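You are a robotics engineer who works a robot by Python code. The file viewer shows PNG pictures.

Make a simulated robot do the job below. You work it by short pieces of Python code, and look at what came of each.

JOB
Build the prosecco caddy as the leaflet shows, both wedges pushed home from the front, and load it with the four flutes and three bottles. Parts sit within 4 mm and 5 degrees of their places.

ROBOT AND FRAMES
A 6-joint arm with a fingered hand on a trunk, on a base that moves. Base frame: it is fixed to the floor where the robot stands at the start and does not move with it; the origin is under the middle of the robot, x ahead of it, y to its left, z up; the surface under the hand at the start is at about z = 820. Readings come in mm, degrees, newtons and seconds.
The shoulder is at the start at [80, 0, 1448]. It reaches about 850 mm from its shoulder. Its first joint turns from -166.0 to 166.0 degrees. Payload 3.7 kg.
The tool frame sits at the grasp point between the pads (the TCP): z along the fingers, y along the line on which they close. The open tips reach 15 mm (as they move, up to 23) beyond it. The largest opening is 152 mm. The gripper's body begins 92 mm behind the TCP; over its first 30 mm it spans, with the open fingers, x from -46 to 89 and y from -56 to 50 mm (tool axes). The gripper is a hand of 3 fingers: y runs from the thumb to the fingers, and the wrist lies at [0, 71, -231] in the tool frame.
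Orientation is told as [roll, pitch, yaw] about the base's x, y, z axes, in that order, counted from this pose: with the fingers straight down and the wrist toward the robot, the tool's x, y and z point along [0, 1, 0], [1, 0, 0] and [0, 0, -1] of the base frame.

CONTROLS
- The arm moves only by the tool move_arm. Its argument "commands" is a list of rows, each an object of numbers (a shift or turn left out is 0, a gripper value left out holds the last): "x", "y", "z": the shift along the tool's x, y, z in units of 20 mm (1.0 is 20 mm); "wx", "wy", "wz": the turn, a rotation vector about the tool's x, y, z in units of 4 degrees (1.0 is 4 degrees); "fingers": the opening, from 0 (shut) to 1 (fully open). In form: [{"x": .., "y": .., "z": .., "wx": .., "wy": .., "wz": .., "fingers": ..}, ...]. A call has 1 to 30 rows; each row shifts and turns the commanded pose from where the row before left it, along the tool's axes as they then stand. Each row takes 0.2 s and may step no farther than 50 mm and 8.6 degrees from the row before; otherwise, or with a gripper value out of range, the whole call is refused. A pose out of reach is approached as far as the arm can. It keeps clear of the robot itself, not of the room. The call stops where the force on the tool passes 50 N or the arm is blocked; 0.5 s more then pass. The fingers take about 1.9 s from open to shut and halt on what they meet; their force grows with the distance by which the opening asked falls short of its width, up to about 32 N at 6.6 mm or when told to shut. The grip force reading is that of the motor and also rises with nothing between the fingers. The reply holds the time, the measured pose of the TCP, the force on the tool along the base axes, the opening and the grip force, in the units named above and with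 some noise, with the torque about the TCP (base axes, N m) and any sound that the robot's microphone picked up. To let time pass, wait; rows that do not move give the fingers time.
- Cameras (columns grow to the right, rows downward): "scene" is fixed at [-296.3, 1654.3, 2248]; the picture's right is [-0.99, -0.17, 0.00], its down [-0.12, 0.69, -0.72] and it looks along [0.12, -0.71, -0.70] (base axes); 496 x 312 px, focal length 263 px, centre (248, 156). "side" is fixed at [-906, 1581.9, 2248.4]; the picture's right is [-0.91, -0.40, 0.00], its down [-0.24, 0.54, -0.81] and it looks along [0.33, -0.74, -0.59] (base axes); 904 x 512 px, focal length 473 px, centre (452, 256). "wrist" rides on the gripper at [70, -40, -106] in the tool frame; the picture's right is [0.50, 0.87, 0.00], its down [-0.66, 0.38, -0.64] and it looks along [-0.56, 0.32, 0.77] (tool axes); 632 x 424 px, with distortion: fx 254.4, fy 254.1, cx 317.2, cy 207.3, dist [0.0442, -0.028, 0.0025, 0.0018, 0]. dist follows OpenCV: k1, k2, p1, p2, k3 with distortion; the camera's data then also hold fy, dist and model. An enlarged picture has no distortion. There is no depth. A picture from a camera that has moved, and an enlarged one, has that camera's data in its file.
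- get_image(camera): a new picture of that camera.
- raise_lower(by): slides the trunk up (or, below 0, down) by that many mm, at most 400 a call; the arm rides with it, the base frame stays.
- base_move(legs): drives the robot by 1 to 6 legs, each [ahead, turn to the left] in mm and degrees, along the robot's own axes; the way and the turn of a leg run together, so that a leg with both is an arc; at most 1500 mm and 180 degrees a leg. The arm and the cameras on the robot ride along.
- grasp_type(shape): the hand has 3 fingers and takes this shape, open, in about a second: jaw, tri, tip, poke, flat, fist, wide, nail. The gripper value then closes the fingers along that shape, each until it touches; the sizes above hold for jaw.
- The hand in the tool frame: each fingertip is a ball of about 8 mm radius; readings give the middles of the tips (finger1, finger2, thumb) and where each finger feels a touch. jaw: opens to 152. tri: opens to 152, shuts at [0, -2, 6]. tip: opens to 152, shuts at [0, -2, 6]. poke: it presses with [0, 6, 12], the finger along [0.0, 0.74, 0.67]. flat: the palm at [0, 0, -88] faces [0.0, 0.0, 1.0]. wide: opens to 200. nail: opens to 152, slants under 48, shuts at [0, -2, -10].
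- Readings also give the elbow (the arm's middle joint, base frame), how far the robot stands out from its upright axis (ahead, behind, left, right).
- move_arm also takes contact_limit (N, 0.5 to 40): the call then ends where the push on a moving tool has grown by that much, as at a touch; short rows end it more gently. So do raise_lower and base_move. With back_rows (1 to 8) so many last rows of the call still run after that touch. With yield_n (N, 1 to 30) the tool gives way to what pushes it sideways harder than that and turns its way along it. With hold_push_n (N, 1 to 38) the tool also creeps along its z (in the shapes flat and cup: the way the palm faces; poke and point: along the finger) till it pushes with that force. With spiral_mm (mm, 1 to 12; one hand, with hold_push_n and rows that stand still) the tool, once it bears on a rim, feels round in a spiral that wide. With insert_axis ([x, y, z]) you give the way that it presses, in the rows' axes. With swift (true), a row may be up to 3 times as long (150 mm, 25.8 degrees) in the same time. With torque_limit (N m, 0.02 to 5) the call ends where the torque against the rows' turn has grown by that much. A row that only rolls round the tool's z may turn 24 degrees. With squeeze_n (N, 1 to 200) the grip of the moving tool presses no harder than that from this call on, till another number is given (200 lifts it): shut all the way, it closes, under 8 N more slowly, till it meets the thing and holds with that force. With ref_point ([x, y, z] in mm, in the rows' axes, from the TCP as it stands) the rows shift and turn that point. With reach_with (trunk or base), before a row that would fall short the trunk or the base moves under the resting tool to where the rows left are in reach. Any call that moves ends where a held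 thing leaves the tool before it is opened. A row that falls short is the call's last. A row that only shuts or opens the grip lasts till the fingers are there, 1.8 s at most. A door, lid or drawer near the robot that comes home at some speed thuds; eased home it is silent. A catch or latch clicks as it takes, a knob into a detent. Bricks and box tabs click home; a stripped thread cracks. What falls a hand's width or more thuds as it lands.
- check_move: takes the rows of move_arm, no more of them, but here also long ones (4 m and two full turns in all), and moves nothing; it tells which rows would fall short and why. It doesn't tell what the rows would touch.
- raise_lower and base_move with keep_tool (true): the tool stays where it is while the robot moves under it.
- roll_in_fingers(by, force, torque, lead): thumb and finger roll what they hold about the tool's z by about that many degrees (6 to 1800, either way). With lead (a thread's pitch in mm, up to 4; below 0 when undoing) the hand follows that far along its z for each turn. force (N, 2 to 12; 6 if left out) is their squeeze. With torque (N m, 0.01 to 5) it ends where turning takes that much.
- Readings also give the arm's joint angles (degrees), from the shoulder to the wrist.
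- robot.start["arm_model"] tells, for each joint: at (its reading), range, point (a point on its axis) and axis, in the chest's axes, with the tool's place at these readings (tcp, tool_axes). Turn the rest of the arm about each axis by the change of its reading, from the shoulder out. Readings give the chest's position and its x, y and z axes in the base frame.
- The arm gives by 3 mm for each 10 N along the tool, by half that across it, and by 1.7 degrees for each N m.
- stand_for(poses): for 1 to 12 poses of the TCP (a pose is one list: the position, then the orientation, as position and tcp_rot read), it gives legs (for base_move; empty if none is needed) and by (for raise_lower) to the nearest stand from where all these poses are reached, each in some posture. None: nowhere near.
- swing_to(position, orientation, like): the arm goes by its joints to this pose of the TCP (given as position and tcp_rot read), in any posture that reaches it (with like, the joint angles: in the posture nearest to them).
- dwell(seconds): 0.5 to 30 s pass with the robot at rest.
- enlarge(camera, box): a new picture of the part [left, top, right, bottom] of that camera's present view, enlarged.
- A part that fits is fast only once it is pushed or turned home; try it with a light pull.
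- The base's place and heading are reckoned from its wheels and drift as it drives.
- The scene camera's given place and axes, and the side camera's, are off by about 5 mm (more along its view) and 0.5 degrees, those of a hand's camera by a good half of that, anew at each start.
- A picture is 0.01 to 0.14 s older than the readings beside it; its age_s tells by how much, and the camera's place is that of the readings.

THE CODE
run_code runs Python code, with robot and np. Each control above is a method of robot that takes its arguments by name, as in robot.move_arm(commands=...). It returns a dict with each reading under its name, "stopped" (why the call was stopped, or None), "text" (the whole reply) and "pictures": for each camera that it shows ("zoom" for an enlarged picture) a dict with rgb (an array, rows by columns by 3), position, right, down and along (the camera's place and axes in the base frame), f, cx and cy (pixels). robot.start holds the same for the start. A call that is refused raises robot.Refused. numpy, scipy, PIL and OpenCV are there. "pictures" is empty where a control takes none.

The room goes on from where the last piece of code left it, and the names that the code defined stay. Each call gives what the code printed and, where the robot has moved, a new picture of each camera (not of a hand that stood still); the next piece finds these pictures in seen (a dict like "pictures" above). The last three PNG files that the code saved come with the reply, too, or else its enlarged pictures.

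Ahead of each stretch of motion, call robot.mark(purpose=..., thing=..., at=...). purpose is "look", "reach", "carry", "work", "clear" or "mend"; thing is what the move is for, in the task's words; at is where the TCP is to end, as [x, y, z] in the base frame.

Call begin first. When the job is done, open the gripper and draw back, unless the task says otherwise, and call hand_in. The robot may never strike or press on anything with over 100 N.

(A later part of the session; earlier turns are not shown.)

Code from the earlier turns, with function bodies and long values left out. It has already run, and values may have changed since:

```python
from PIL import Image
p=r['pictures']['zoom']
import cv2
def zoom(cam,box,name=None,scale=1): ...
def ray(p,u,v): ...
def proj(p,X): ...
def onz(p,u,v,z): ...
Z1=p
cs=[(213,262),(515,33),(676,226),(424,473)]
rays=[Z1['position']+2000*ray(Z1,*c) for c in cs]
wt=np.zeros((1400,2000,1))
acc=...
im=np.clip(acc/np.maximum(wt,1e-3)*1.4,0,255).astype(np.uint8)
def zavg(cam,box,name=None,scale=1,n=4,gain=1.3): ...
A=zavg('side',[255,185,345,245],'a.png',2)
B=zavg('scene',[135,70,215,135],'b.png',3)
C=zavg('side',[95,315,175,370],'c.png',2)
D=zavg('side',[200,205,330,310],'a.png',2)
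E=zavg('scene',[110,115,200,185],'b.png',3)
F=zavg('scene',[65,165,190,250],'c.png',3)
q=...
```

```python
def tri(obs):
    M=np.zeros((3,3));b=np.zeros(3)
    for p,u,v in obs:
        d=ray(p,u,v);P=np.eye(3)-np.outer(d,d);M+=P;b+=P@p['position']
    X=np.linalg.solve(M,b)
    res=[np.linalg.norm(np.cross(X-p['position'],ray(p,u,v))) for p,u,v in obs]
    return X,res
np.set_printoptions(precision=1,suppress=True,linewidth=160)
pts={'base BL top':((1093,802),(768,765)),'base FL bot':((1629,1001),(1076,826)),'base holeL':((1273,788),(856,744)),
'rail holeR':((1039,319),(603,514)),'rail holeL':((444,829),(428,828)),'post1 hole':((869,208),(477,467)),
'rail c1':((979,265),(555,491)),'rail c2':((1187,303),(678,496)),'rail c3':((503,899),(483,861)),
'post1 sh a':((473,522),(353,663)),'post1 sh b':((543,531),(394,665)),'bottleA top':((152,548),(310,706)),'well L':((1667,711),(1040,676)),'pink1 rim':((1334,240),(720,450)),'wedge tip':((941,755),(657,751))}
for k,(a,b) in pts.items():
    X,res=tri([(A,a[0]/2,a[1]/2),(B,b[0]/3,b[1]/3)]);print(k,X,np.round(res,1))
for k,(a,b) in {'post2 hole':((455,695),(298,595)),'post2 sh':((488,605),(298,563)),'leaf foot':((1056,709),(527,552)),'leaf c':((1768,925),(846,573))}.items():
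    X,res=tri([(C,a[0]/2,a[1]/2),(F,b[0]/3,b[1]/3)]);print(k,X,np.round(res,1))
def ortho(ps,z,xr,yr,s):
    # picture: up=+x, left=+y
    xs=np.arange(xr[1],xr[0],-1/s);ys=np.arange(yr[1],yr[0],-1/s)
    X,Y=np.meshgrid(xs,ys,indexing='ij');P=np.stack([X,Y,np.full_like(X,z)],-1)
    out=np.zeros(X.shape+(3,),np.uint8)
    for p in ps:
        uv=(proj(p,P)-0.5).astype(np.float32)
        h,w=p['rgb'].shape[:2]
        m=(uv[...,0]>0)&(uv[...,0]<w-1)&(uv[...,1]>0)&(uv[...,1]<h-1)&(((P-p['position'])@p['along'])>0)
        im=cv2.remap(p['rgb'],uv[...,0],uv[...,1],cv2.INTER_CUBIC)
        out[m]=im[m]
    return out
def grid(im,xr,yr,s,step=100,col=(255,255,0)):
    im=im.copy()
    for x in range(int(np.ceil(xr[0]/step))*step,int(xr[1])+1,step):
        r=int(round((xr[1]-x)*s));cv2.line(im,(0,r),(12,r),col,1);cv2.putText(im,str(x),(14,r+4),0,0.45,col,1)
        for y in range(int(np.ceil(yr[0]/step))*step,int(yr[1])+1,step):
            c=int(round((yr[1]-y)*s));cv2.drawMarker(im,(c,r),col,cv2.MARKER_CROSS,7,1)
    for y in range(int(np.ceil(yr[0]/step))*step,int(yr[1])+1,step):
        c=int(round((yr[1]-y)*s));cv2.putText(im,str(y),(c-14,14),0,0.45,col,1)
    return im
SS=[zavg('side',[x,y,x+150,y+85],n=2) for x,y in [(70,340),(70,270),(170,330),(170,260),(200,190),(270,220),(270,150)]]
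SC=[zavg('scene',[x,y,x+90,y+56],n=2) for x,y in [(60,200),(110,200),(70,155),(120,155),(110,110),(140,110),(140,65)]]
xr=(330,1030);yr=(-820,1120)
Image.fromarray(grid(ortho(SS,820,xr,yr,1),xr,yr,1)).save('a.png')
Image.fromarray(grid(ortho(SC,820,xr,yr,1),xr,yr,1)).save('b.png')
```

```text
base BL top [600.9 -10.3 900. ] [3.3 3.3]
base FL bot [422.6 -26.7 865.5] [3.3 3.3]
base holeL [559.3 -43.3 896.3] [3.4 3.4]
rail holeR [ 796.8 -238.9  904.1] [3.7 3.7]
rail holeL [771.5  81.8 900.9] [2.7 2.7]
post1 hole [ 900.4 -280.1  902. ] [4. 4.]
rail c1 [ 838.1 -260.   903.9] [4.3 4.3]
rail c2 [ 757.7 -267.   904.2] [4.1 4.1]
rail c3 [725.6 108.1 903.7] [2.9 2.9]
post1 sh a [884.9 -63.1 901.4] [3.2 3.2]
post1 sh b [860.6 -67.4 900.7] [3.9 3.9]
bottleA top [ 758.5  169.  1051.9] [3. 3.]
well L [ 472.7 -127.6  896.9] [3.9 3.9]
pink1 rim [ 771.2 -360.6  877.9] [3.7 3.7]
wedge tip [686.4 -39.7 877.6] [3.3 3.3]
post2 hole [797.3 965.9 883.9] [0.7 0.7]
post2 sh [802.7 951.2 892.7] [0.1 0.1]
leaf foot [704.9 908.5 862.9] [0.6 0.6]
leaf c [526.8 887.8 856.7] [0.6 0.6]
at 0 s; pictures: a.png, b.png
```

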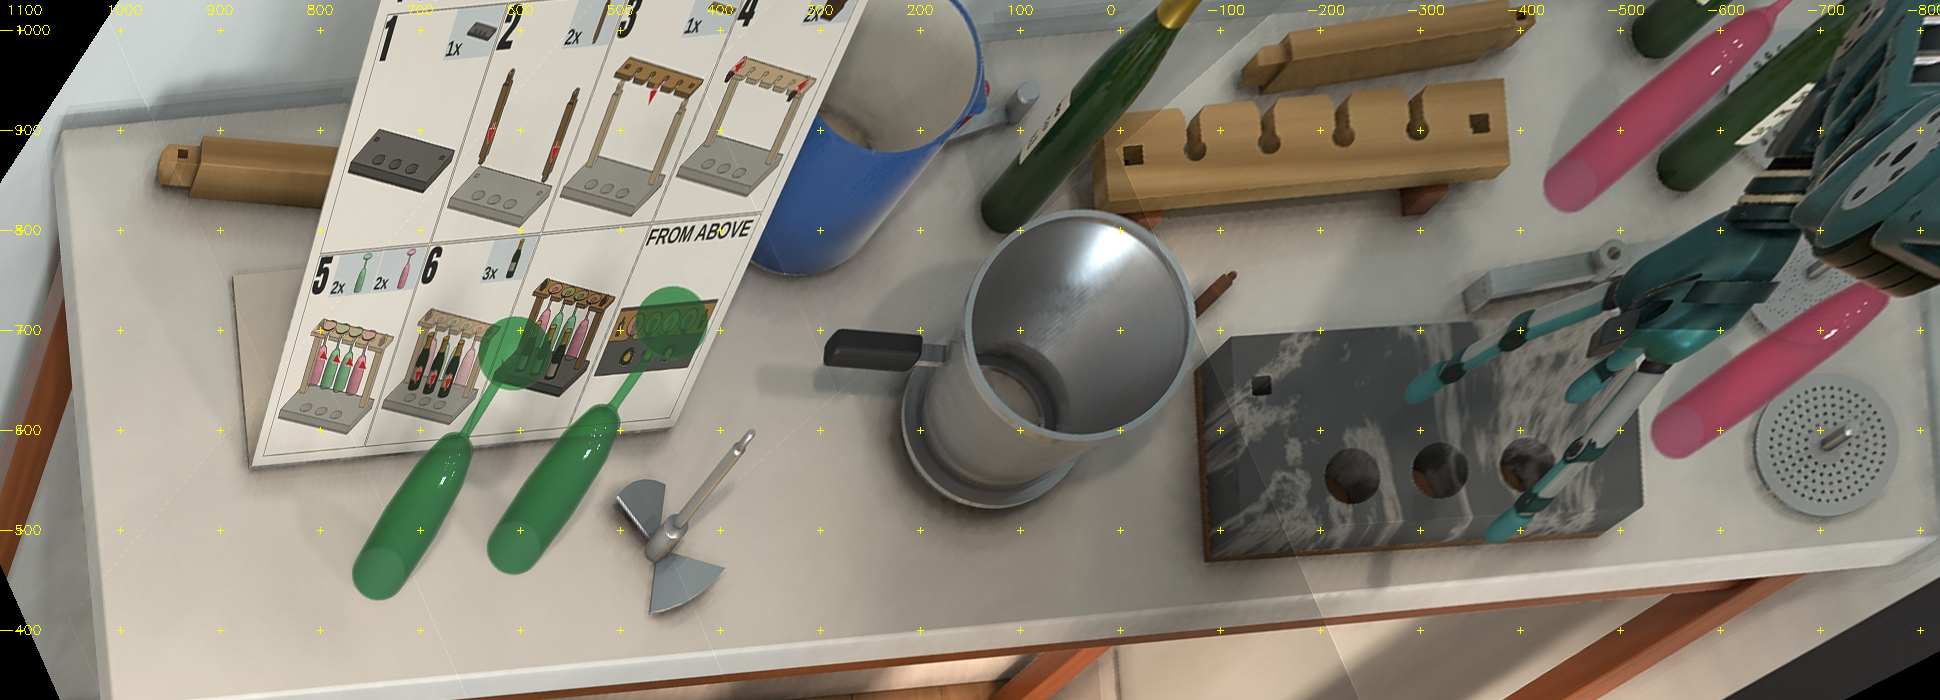

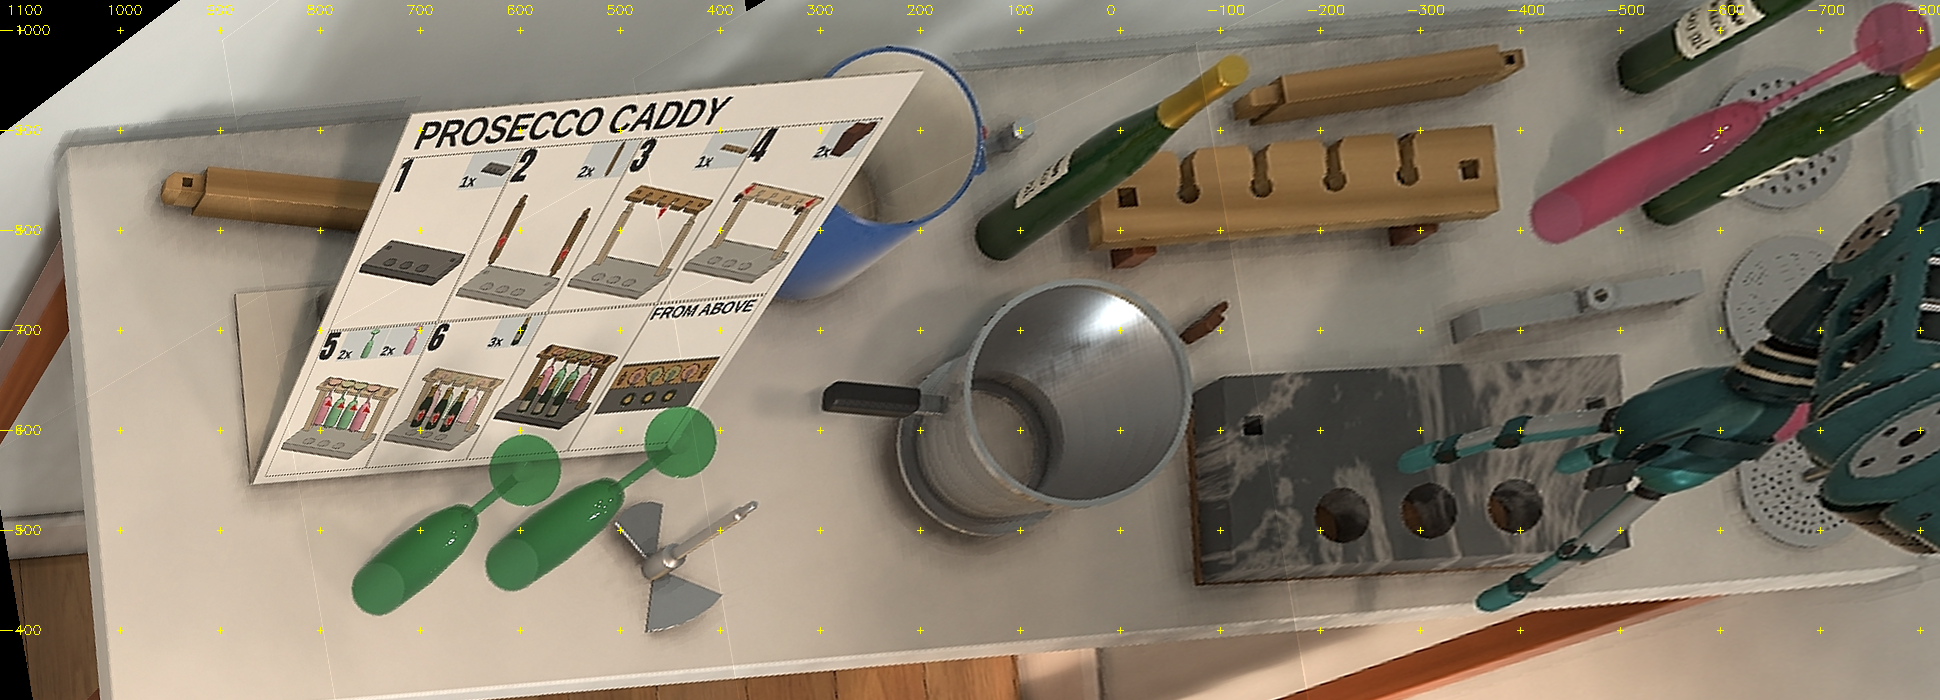

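```python
w=robot.start['pictures']['wrist']; print({k:(v if k!='rgb' else v.shape) for k,v in w.items()})
W0=zavg('wrist',[0,0,632,424],'a.png',2)
print({k:(v if k!='rgb' else v.shape) for k,v in W0.items()})
W1=zavg('wrist',[180,220,480,420],'b.png',2)
print({k:(v if k!='rgb' else v.shape) for k,v in W1.items()})
W2=zavg('wrist',[332,0,632,200],'c.png',2)
print({k:(v if k!='rgb' else v.shape) for k,v in W2.items()})
```

```text
{'position': array([ 433.8, -162.5, 1029.4]), 'right': array([ 0.9,  0.5, -0. ]), 'down': array([ 0.4, -0.7,  0.6]), 'along': array([ 0.3, -0.6, -0.8]), 'f': 254.4, 'cx': 317.2, 'cy': 207.3, 'fy': 254.1, 'dist': array([ 0., -0.,  0.,  0.,  0.]), 'model': 'radial', 'age_s': 0.044, 'rgb': (424, 632, 3)}
{'position': array([ 433.8, -162.5, 1029.4]), 'right': array([ 0.9,  0.5, -0. ]), 'down': array([ 0.4, -0.7,  0.6]), 'along': array([ 0.3, -0.6, -0.8]), 'f': 227.2, 'cx': 325.3, 'cy': 209.2, 'age_s': 0.044, 'rgb': (421, 632, 3)}
{'position': array([ 433.8, -162.5, 1029.4]), 'right': array([ 0.9,  0.5, -0. ]), 'down': array([ 0.4, -0.7,  0.6]), 'along': array([ 0.3, -0.6, -0.8]), 'f': 542.8, 'cx': 290.3, 'cy': -24.8, 'age_s': 0.044, 'rgb': (421, 632, 3)}
{'position': array([ 433.8, -162.5, 1029.4]), 'right': array([ 0.9,  0.5, -0. ]), 'down': array([ 0.4, -0.7,  0.6]), 'along': array([ 0.3, -0.6, -0.8]), 'f': 494.9, 'cx': -24.6, 'cy': 435.4, 'age_s': 0.044, 'rgb': (421, 632, 3)}
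at 0 s; pictures: a.png, b.png, c.png
```

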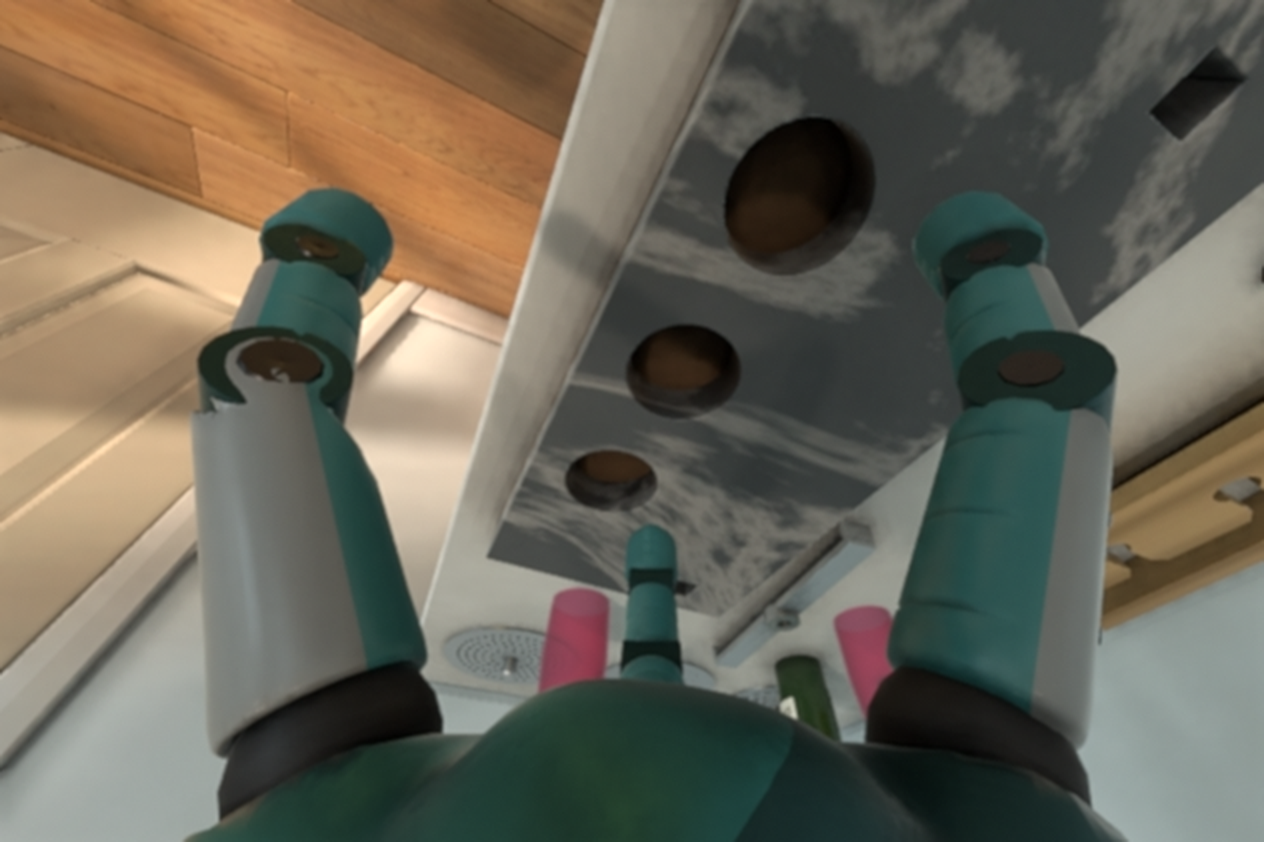

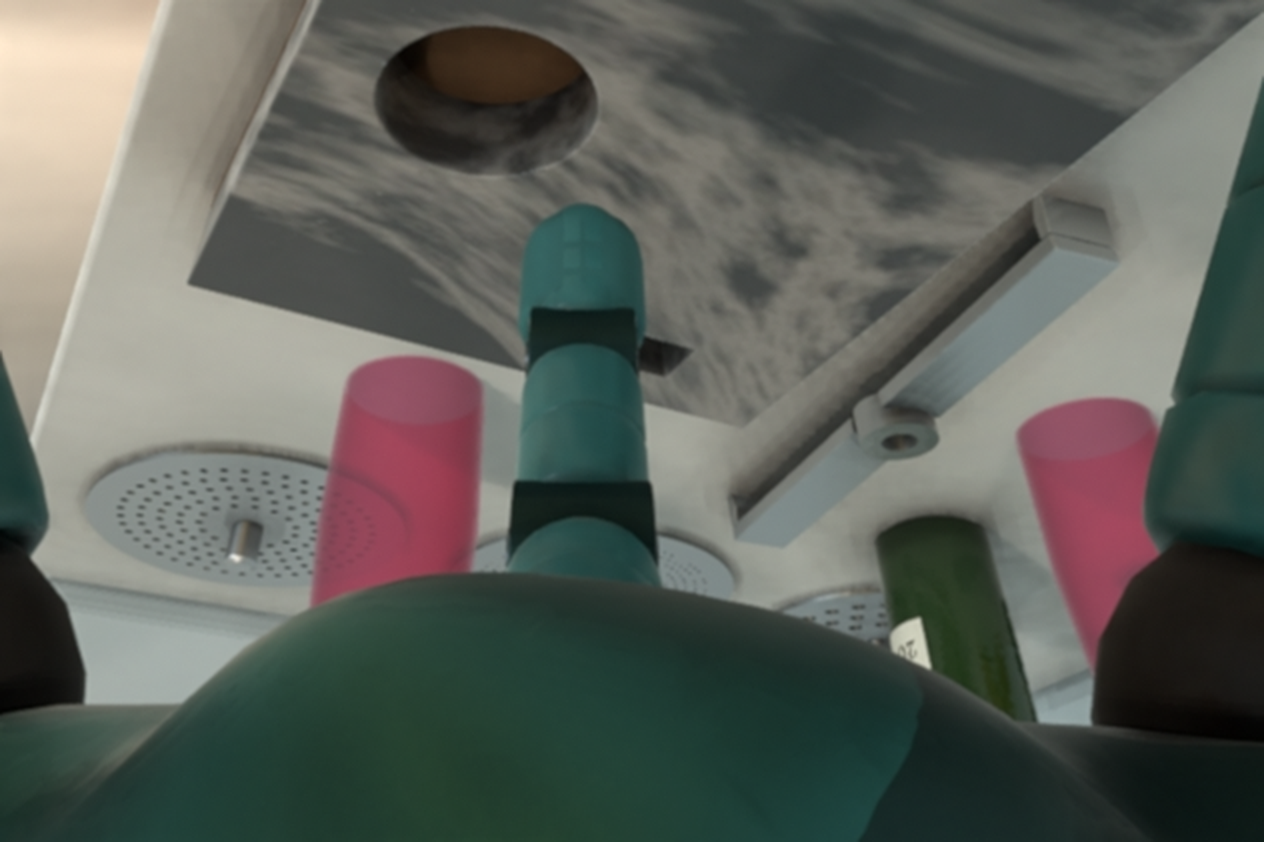

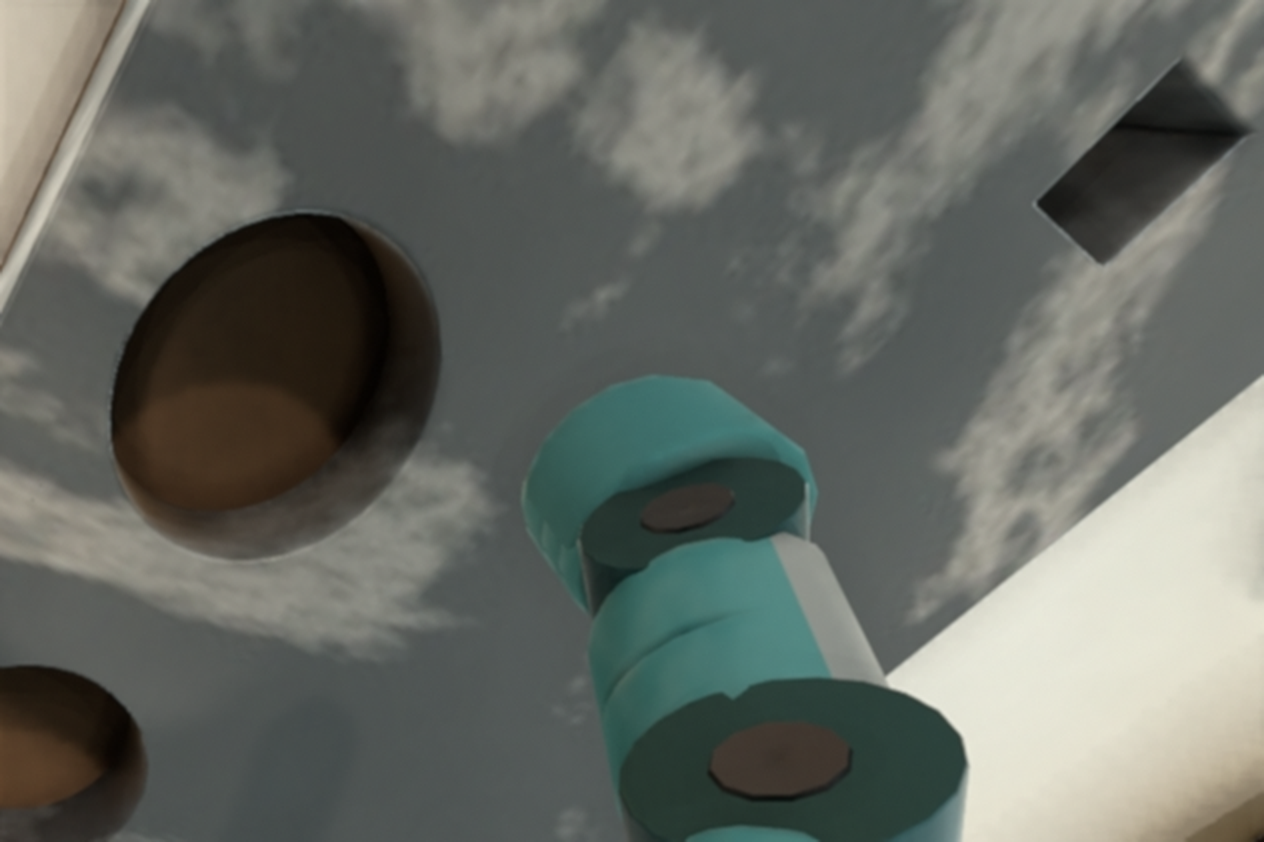

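```python
G=zavg('side',[305,185,395,245],'a.png',2,n=6)
H_=zavg('scene',[170,85,215,130],'b.png',3,n=6)
I_=zavg('side',[295,150,410,215],'c.png',2,n=6)
```

```text
at 0 s; pictures: a.png, b.png, c.png
```

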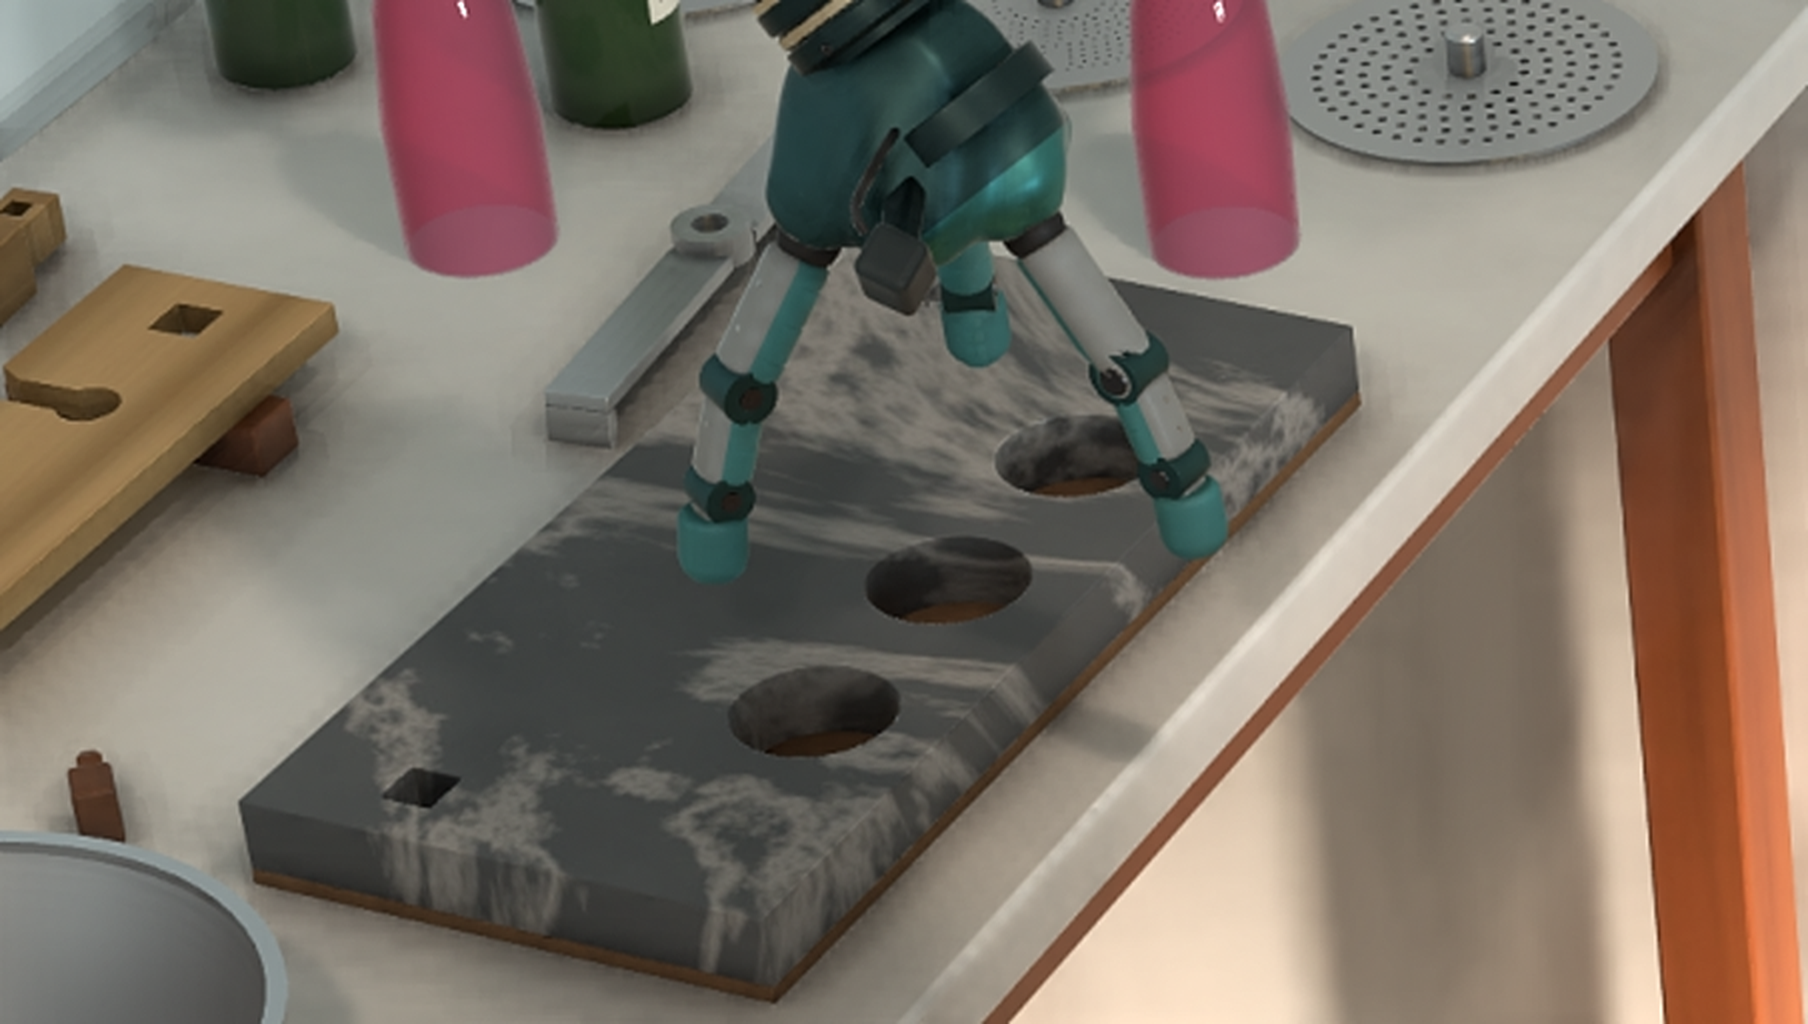

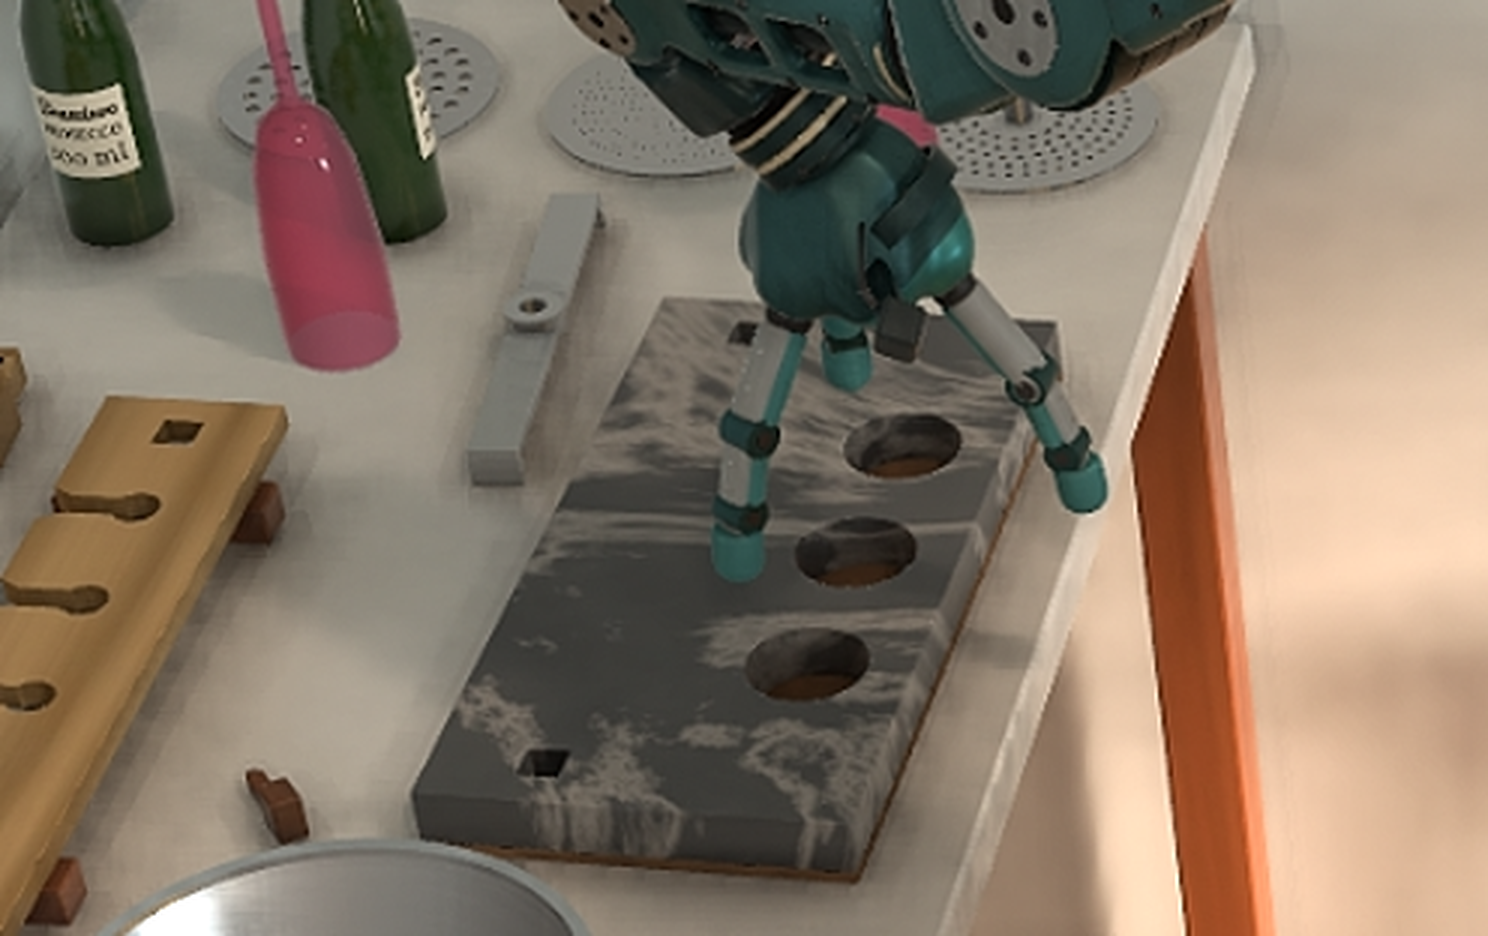

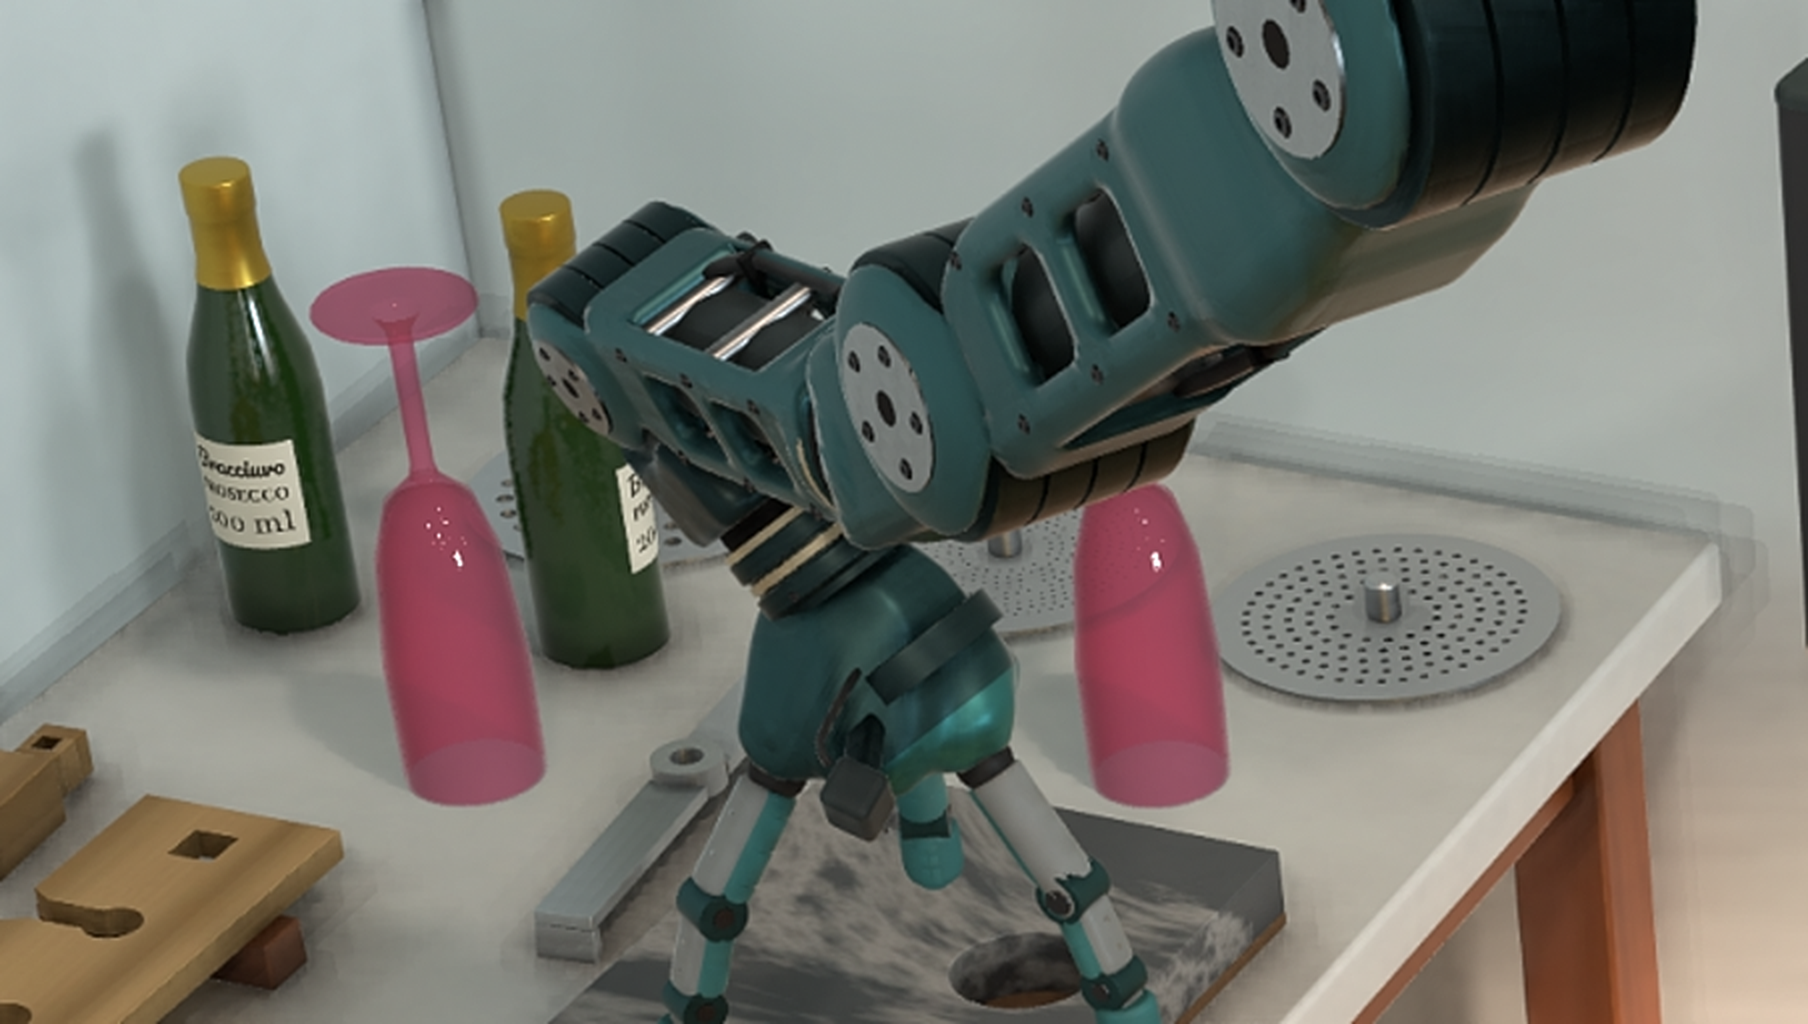

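```python
FS=[zavg('side',[x,y,x+300,y+170],n=3) for x,y in [(230,340),(430,340),(600,340),(380,280)]]
FC=[zavg('scene',[x,y,x+150,y+94],n=3) for x,y in [(160,140),(160,218),(260,140),(260,218),(346,140),(346,218)]]
xr=(-2000,600);yr=(-900,1300)
o1=ortho(FS,0,xr,yr,0.5);o2=ortho(FC,0,xr,yr,0.5)
Image.fromarray(np.hstack([o1,o2])).save('a.png')
def hp(o):
    g=cv2.cvtColor(o,cv2.COLOR_RGB2GRAY).astype(np.float32)
    return cv2.GaussianBlur(g,(0,0),1.2)-cv2.GaussianBlur(g,(0,0),6)
g1,g2=hp(o1),hp(o2)
fl=[]
for r_ in range(70,g1.shape[0]-70,70):
    for c_ in range(70,g1.shape[1]-70,70):
        if (o1[r_-50:r_+50,c_-50:c_+50].sum(-1)==0).any() or (o2[r_-70:r_+70,c_-70:c_+70].sum(-1)==0).any(): continue
        t=g1[r_-45:r_+45,c_-45:c_+45]
        gx=cv2.Sobel(t,cv2.CV_32F,1,0);gy=cv2.Sobel(t,cv2.CV_32F,0,1)
        ev=np.linalg.eigvalsh([[np.mean(gx*gx),np.mean(gx*gy)],[np.mean(gx*gy),np.mean(gy*gy)]])
        R_=cv2.matchTemplate(g2[r_-70:r_+70,c_-70:c_+70],t,cv2.TM_CCOEFF_NORMED)
        _,mx,_,loc=cv2.minMaxLoc(R_)
        if mx>0.75 and ev[0]/ev[1]>0.08 and 0<loc[0]<50 and 0<loc[1]<50:
            sx=0.5*(R_[loc[1],loc[0]-1]-R_[loc[1],loc[0]+1])/(R_[loc[1],loc[0]-1]-2*mx+R_[loc[1],loc[0]+1])
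            sy=0.5*(R_[loc[1]-1,loc[0]]-R_[loc[1]+1,loc[0]])/(R_[loc[1]-1,loc[0]]-2*mx+R_[loc[1]+1,loc[0]])
            P1=np.array([xr[1]-r_*2,yr[1]-c_*2,0.]);P2=P1-2*np.array([loc[1]+sy-25,loc[0]+sx-25,0])
            fl.append((P1,P2,mx))
for f_ in fl: print(f_[0],f_[1]-f_[0],round(f_[2],2))
```

```text
[460. 600.   0.] [-16.4   1.    0. ] 0.91
[460. 460.   0.] [-17.6   2.    0. ] 0.96
[460. 180.   0.] [-19.8   4.    0. ] 0.87
[460.  40.   0.] [-20.2   5.2   0. ] 0.84
[320. 600.   0.] [-15.1   1.7   0. ] 0.96
[180. 600.   0.] [-14.4   2.6   0. ] 0.95
[ 40. 600.   0.] [-13.1   3.4   0. ] 0.95
[ 40. 460.   0.] [-14.2   4.3   0. ] 0.96
[ 40. 320.   0.] [-16.4   5.4   0. ] 0.83
[-100.  600.    0.] [-12.5   4.2   0. ] 0.95
[-100.  460.    0.] [-13.9   4.8   0. ] 0.91
[-100.  320.    0.] [-15.4   6.    0. ] 0.87
[-240.  460.    0.] [-11.9   5.4   0. ] 0.85
[-240. -660.    0.] [-21.4  14.    0. ] 0.85
[-380.  460.    0.] [-11.7   6.1   0. ] 0.87
[-380. -100.    0.] [-17.   10.1   0. ] 0.81
[-380. -240.    0.] [-18.1  10.6   0. ] 0.88
[-380. -380.    0.] [-18.9  12.    0. ] 0.8
[-380. -520.    0.] [-20.2  12.7   0. ] 0.83
[-380. -660.    0.] [-20.6  14.1   0. ] 0.88
[-520.  320.    0.] [-12.1   7.5   0. ] 0.87
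[-520.  180.    0.] [-13.1   8.8   0. ] 0.85
[-520. -100.    0.] [-14.8  10.2   0. ] 0.76
[-520. -240.    0.] [-15.6  11.3   0. ] 0.89
[-520. -380.    0.] [-18.1  12.3   0. ] 0.83
[-520. -520.    0.] [-19.2  13.2   0. ] 0.85
[-520. -660.    0.] [-19.7  14.3   0. ] 0.88
[-660.  320.    0.] [-11.9   8.3   0. ] 0.94
[-660.  180.    0.] [-12.2   9.    0. ] 0.85
[-660.   40.    0.] [-13.7  10.2   0. ] 0.94
[-660. -100.    0.] [-15.   10.8   0. ] 0.87
[-660. -240.    0.] [-15.5  11.7   0. ] 0.92
[-660. -380.    0.] [-17.2  12.8   0. ] 0.86
[-660. -520.    0.] [-17.7  13.7   0. ] 0.92
[-660. -660.    0.] [-18.5  14.9   0. ] 0.83
[-800.   40.    0.] [-13.   11.1   0. ] 0.87
[-940.  180.    0.] [-11.2  10.3   0. ] 0.88
[-940.   40.    0.] [-12.8  11.8   0. ] 0.87
[-1080.  -240.     0.] [-13.9  13.7   0. ] 0.9
[-1080.  -520.     0.] [-15.5  15.8   0. ] 0.87
[-1220.    40.     0.] [-11.   12.8   0. ] 0.92
[-1220.  -100.     0.] [-11.6  13.5   0. ] 0.94
[-1220.  -240.     0.] [-13.2  14.2   0. ] 0.93
[-1220.  -380.     0.] [-14.8  14.8   0. ] 0.9
[-1220.  -520.     0.] [-15.2  16.2   0. ] 0.89
[-1360.    40.     0.] [-11.2  12.9   0. ] 0.87
[-1360.  -100.     0.] [-11.7  14.3   0. ] 0.93
[-1360.  -240.     0.] [-13.6  14.8   0. ] 0.9
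[-1360.  -380.     0.] [-13.3  15.3   0. ] 0.92
[-1360.  -520.     0.] [-15.7  16.7   0. ] 0.88
[-1360.  -660.     0.] [-15.3  17.5   0. ] 0.81
[-1500.  -100.     0.] [-11.3  15.1   0. ] 0.82
[-1500.  -240.     0.] [-12.9  15.8   0. ] 0.89
[-1500.  -380.     0.] [-13.7  16.    0. ] 0.83
[-1500.  -660.     0.] [-14.9  18.4   0. ] 0.78
[-1640.  -100.     0.] [-9.8 15.6  0. ] 0.79
[-1640.  -380.     0.] [-15.2  16.2   0. ] 0.8
[-1780.  -240.     0.] [-11.1  16.4   0. ] 0.83
[-1780.  -380.     0.] [-12.5  17.1   0. ] 0.8
at 0 s; pictures: none, as the robot has not moved
```

```python
from scipy.spatial.transform import Rotation as Rot
from scipy.optimize import least_squares
R0=np.array([[0,1,0],[1,0,0],[0,0,-1.]]).T  # columns = tool axes in base
def RofRot(rpy): return Rot.from_euler('xyz',rpy,degrees=True).as_matrix()@R0
def rotofR(R): return Rot.from_matrix(R@R0.T).as_euler('xyz',degrees=True)
def camR(p): 
    M=np.stack([p['right'],p['down'],p['along']],1); U,_,Vt=np.linalg.svd(M); return U@Vt
def kind(p):
    if np.linalg.norm(p['position']-[-906,1581.9,2248.4])<2: return 'side'
    if np.linalg.norm(p['position']-[-296.3,1654.3,2248])<2: return 'scene'
    return 'wrist'
def corr(p,c):
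    R=camR(p); q=dict(p); q['position']=p['position']+R@c[:3]
    R2=R@Rot.from_rotvec(np.radians(c[3:6])).as_matrix()
    q['right'],q['down'],q['along']=R2.T; return q
st=robot.start
P0=np.array(st['position']);Rs=RofRot(st['tcp_rot'])
tips=[P0+Rs@np.array(t) for t in st['fingertips']]
OBS=[] # (name,pic,u,v,sigma_px)
def ob(p,s,sig=2.5,**kw):
    for k,(u,v) in kw.items(): OBS.append((k,p,u/s,v/s,sig/s))
ob(G,2,4,f1=(713,558),f2=(977,342),th=(1195,535))
ob(H_,3,4,f1=(738,561),f2=(848,370),th=(1084,492))
ob(G,2,2,wL=(814,711),wM=(948,579),hL=(423,787),BL=(241,802),FR=(1351,326),FLb=(776,1001),BLb=(254,882),pin=(1464,35),barh=(709,222),bar1=(546,399),bar2=(613,403),pk2=(1225,242),pk1=(482,240),rhR=(186,319),rc1=(126,265),rc2=(333,303))
ob(H_,3,2,wL=(808,664),wM=(855,552),wR=(903,446),hL=(545,763),BL=(413,794),BR=(664,297),FR=(1056,322),FLb=(860,882),BLb=(421,843),barh=(532,305),bar1=(471,451),bar2=(520,452),bar3=(551,194),bar4=(599,194),pk1=(346,341),rhR=(177,432),rc1=(107,396),rc2=(283,406))
ob(W2,2,3,hL=(1147,161))
ob(W0,2,4,wL=(797,201),wM=(683,373))
ob(W1,2,3,FR=(189,284),BR=(742,427),barh=(899,441),bar1=(1117,260),bar2=(1048,243),bar4=(738,539),bar3=(783,547),pin=(239,556),pk2=(414,391),pk1=(1088,430),wR=(486,104))
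ob(C,2,2,p2h=(455,695),p2s=(488,605),lf=(1056,709),lc=(1768,925))
ob(F,3,2,p2h=(298,595),p2s=(298,563),lf=(527,552),lc=(846,573))
ob(A,2,2,rhL=(444,829),p1h=(869,208),rc3=(503,899),p1a=(473,522),p1b=(543,531),btA=(152,548))
ob(B,3,2,rhL=(428,828),p1h=(477,467),rc3=(483,861),p1a=(353,663),p1b=(394,665),btA=(310,706))
FL=[(proj(FS[0],a),proj(FC[0],b)) for a,b,_ in fl]
def solveBA():
    names=sorted({o[0] for o in OBS})
    X0={n:tri([(o[1],o[2],o[3]) for o in OBS if o[0]==n])[0] for n in names}
    def unpack(x): return {'side':x[:6],'scene':x[6:12],'wrist':x[12:18]},dict(zip(names,x[20:].reshape(-1,3)))
    def res(x,pr=False):
        c,X=unpack(x);r=[];cache={}
        for n,p,u,v,s in OBS:
            if id(p) not in cache: cache[id(p)]=corr(p,c[kind(p)])
            e=(proj(cache[id(p)],X[n])-[u,v])/s; r+=list(e)
            if pr and np.abs(e).max()>1.5: print(n,kind(p),e)
        for k,t in zip(['f1','f2','th'],tips): r+=list((X[k]-t)/1.0)
        a_,b_=corr(FS[0],c['side']),corr(FC[0],c['scene'])
        for u1,u2 in FL: r+=list((onz(a_,*u1,0)-onz(b_,*u2,0))[:2]/1.0)
        for k in ['wL','wM','wR','hL','BL','BR','FR']: r.append((X[k][2]-x[18])/0.3)
        for k in ['FLb','BLb','pk1','pk2']: r.append((X[k][2]-x[19])/0.3)
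        r.append((X['lf'][2]-x[19]-2)/1.5)
        for k,(a,b) in {'side':(5,.5),'scene':(5,.5),'wrist':(2,.3)}.items(): r+=list(c[k]/np.array([a,a,2*a,b,b,b]))
        return np.array(r)
    x0=np.concatenate([np.zeros(18),[850,820],np.concatenate([X0[n] for n in names])])
    s=least_squares(res,x0,loss='soft_l1')
    res(s.x,True);c,X=unpack(s.x);print('cost',s.cost,len(s.fun),'z',s.x[18:20])
    return c,X
CAL,PT=solveBA()
np.set_printoptions(precision=2)
print(CAL)
for k,v in PT.items(): print(k,v)
```

```text
BLb side [-0.3 -1.9]
bar1 side [ 0.5 -1.8]
BLb scene [0.6 2.4]
cost 23.75065498456263 305 z [852.8 822.2]
{'side': array([-2.24, -3.16,  0.57, -0.28,  0.22, -0.03]), 'scene': array([ 0.68, -2.05, -5.75, -0.04, -0.12, -0.2 ]), 'wrist': array([-0.29,  0.81,  1.46, -0.19, -0.08, -0.23])}
BL [637.27 -60.32 852.84]
BLb [640.16 -62.15 822.22]
BR [ 661.03 -448.24  852.83]
FLb [449.6  -71.75 822.25]
FR [ 473.31 -459.23  852.83]
bar1 [ 715.38 -328.24  837.85]
bar2 [ 693.56 -334.81  836.47]
bar3 [ 756.5  -549.48  838.36]
bar4 [ 731.27 -548.4   841.12]
barh [ 726.05 -441.85  844.86]
btA [ 800.49  124.1  1009.2 ]
f1 [ 516.88 -159.94  917.29]
f2 [ 516.34 -306.62  917.52]
hL [590.   -90.36 852.88]
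lc [549.4  874.   822.57]
lf [735.77 892.67 824.03]
p1a [ 936.32 -121.37  847.87]
p1b [ 910.48 -125.34  848.21]
p1h [ 954.83 -349.08  846.12]
p2h [834.43 949.78 841.95]
p2s [841.31 933.54 850.21]
pin [ 559.5  -680.56  838.87]
pk1 [ 818.99 -430.35  822.26]
pk2 [ 575.76 -537.39  822.24]
rc1 [ 888.6  -326.6   849.94]
rc2 [ 804.91 -332.25  850.96]
rc3 [765.89  61.9  856.47]
rhL [814.62  33.25 851.97]
rhR [ 843.72 -301.95  851.69]
th [ 388.75 -233.05  917.05]
wL [ 502.56 -177.86  852.86]
wM [ 508.04 -262.72  852.86]
wR [ 512.6  -346.98  852.85]
at 0 s; pictures: none, as the robot has not moved
```

```python
def cal(p): return corr(p,CAL[kind(p)])
xr=(430,1000);yr=(-520,130);s=2.5
o=ortho([cal(q) for q in (D,I_,G,A)],851,xr,yr,s)
Image.fromarray(grid(o,xr,yr,s,50)).save('a.png')
L1=zavg('side',[150,280,215,320],None,n=6);L2=zavg('side',[170,258,235,298],None,n=6);L3=zavg('side',[150,315,215,355],None,n=6)
def leafcrop(q,rect,sc):
    src=proj(q,np.array(rays)).astype(np.float32)
    x0,y0,x1,y1=rect
    H=cv2.getPerspectiveTransform(src,(np.float32([[0,0],[2000,0],[2000,1400],[0,1400]])-np.float32([x0,y0]))*sc)
    return cv2.warpPerspective(q['rgb'],H,(int((x1-x0)*sc),int((y1-y0)*sc)),flags=cv2.INTER_CUBIC)
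L4=zavg('side',[185,245,250,290],None,n=8);L5=zavg('side',[200,275,265,320],None,n=8)
Image.fromarray(np.hstack([leafcrop(L4,(1490,140,1960,740),2),leafcrop(L2,(1005,140,1475,740),2)])).save('b.png')
L6=zavg('scene',[125,155,160,190],None,n=8)
Image.fromarray(L6['rgb']).resize((1488,936),Image.LANCZOS).save('c.png')
```

```text
at 0 s; pictures: a.png, b.png, c.png
```

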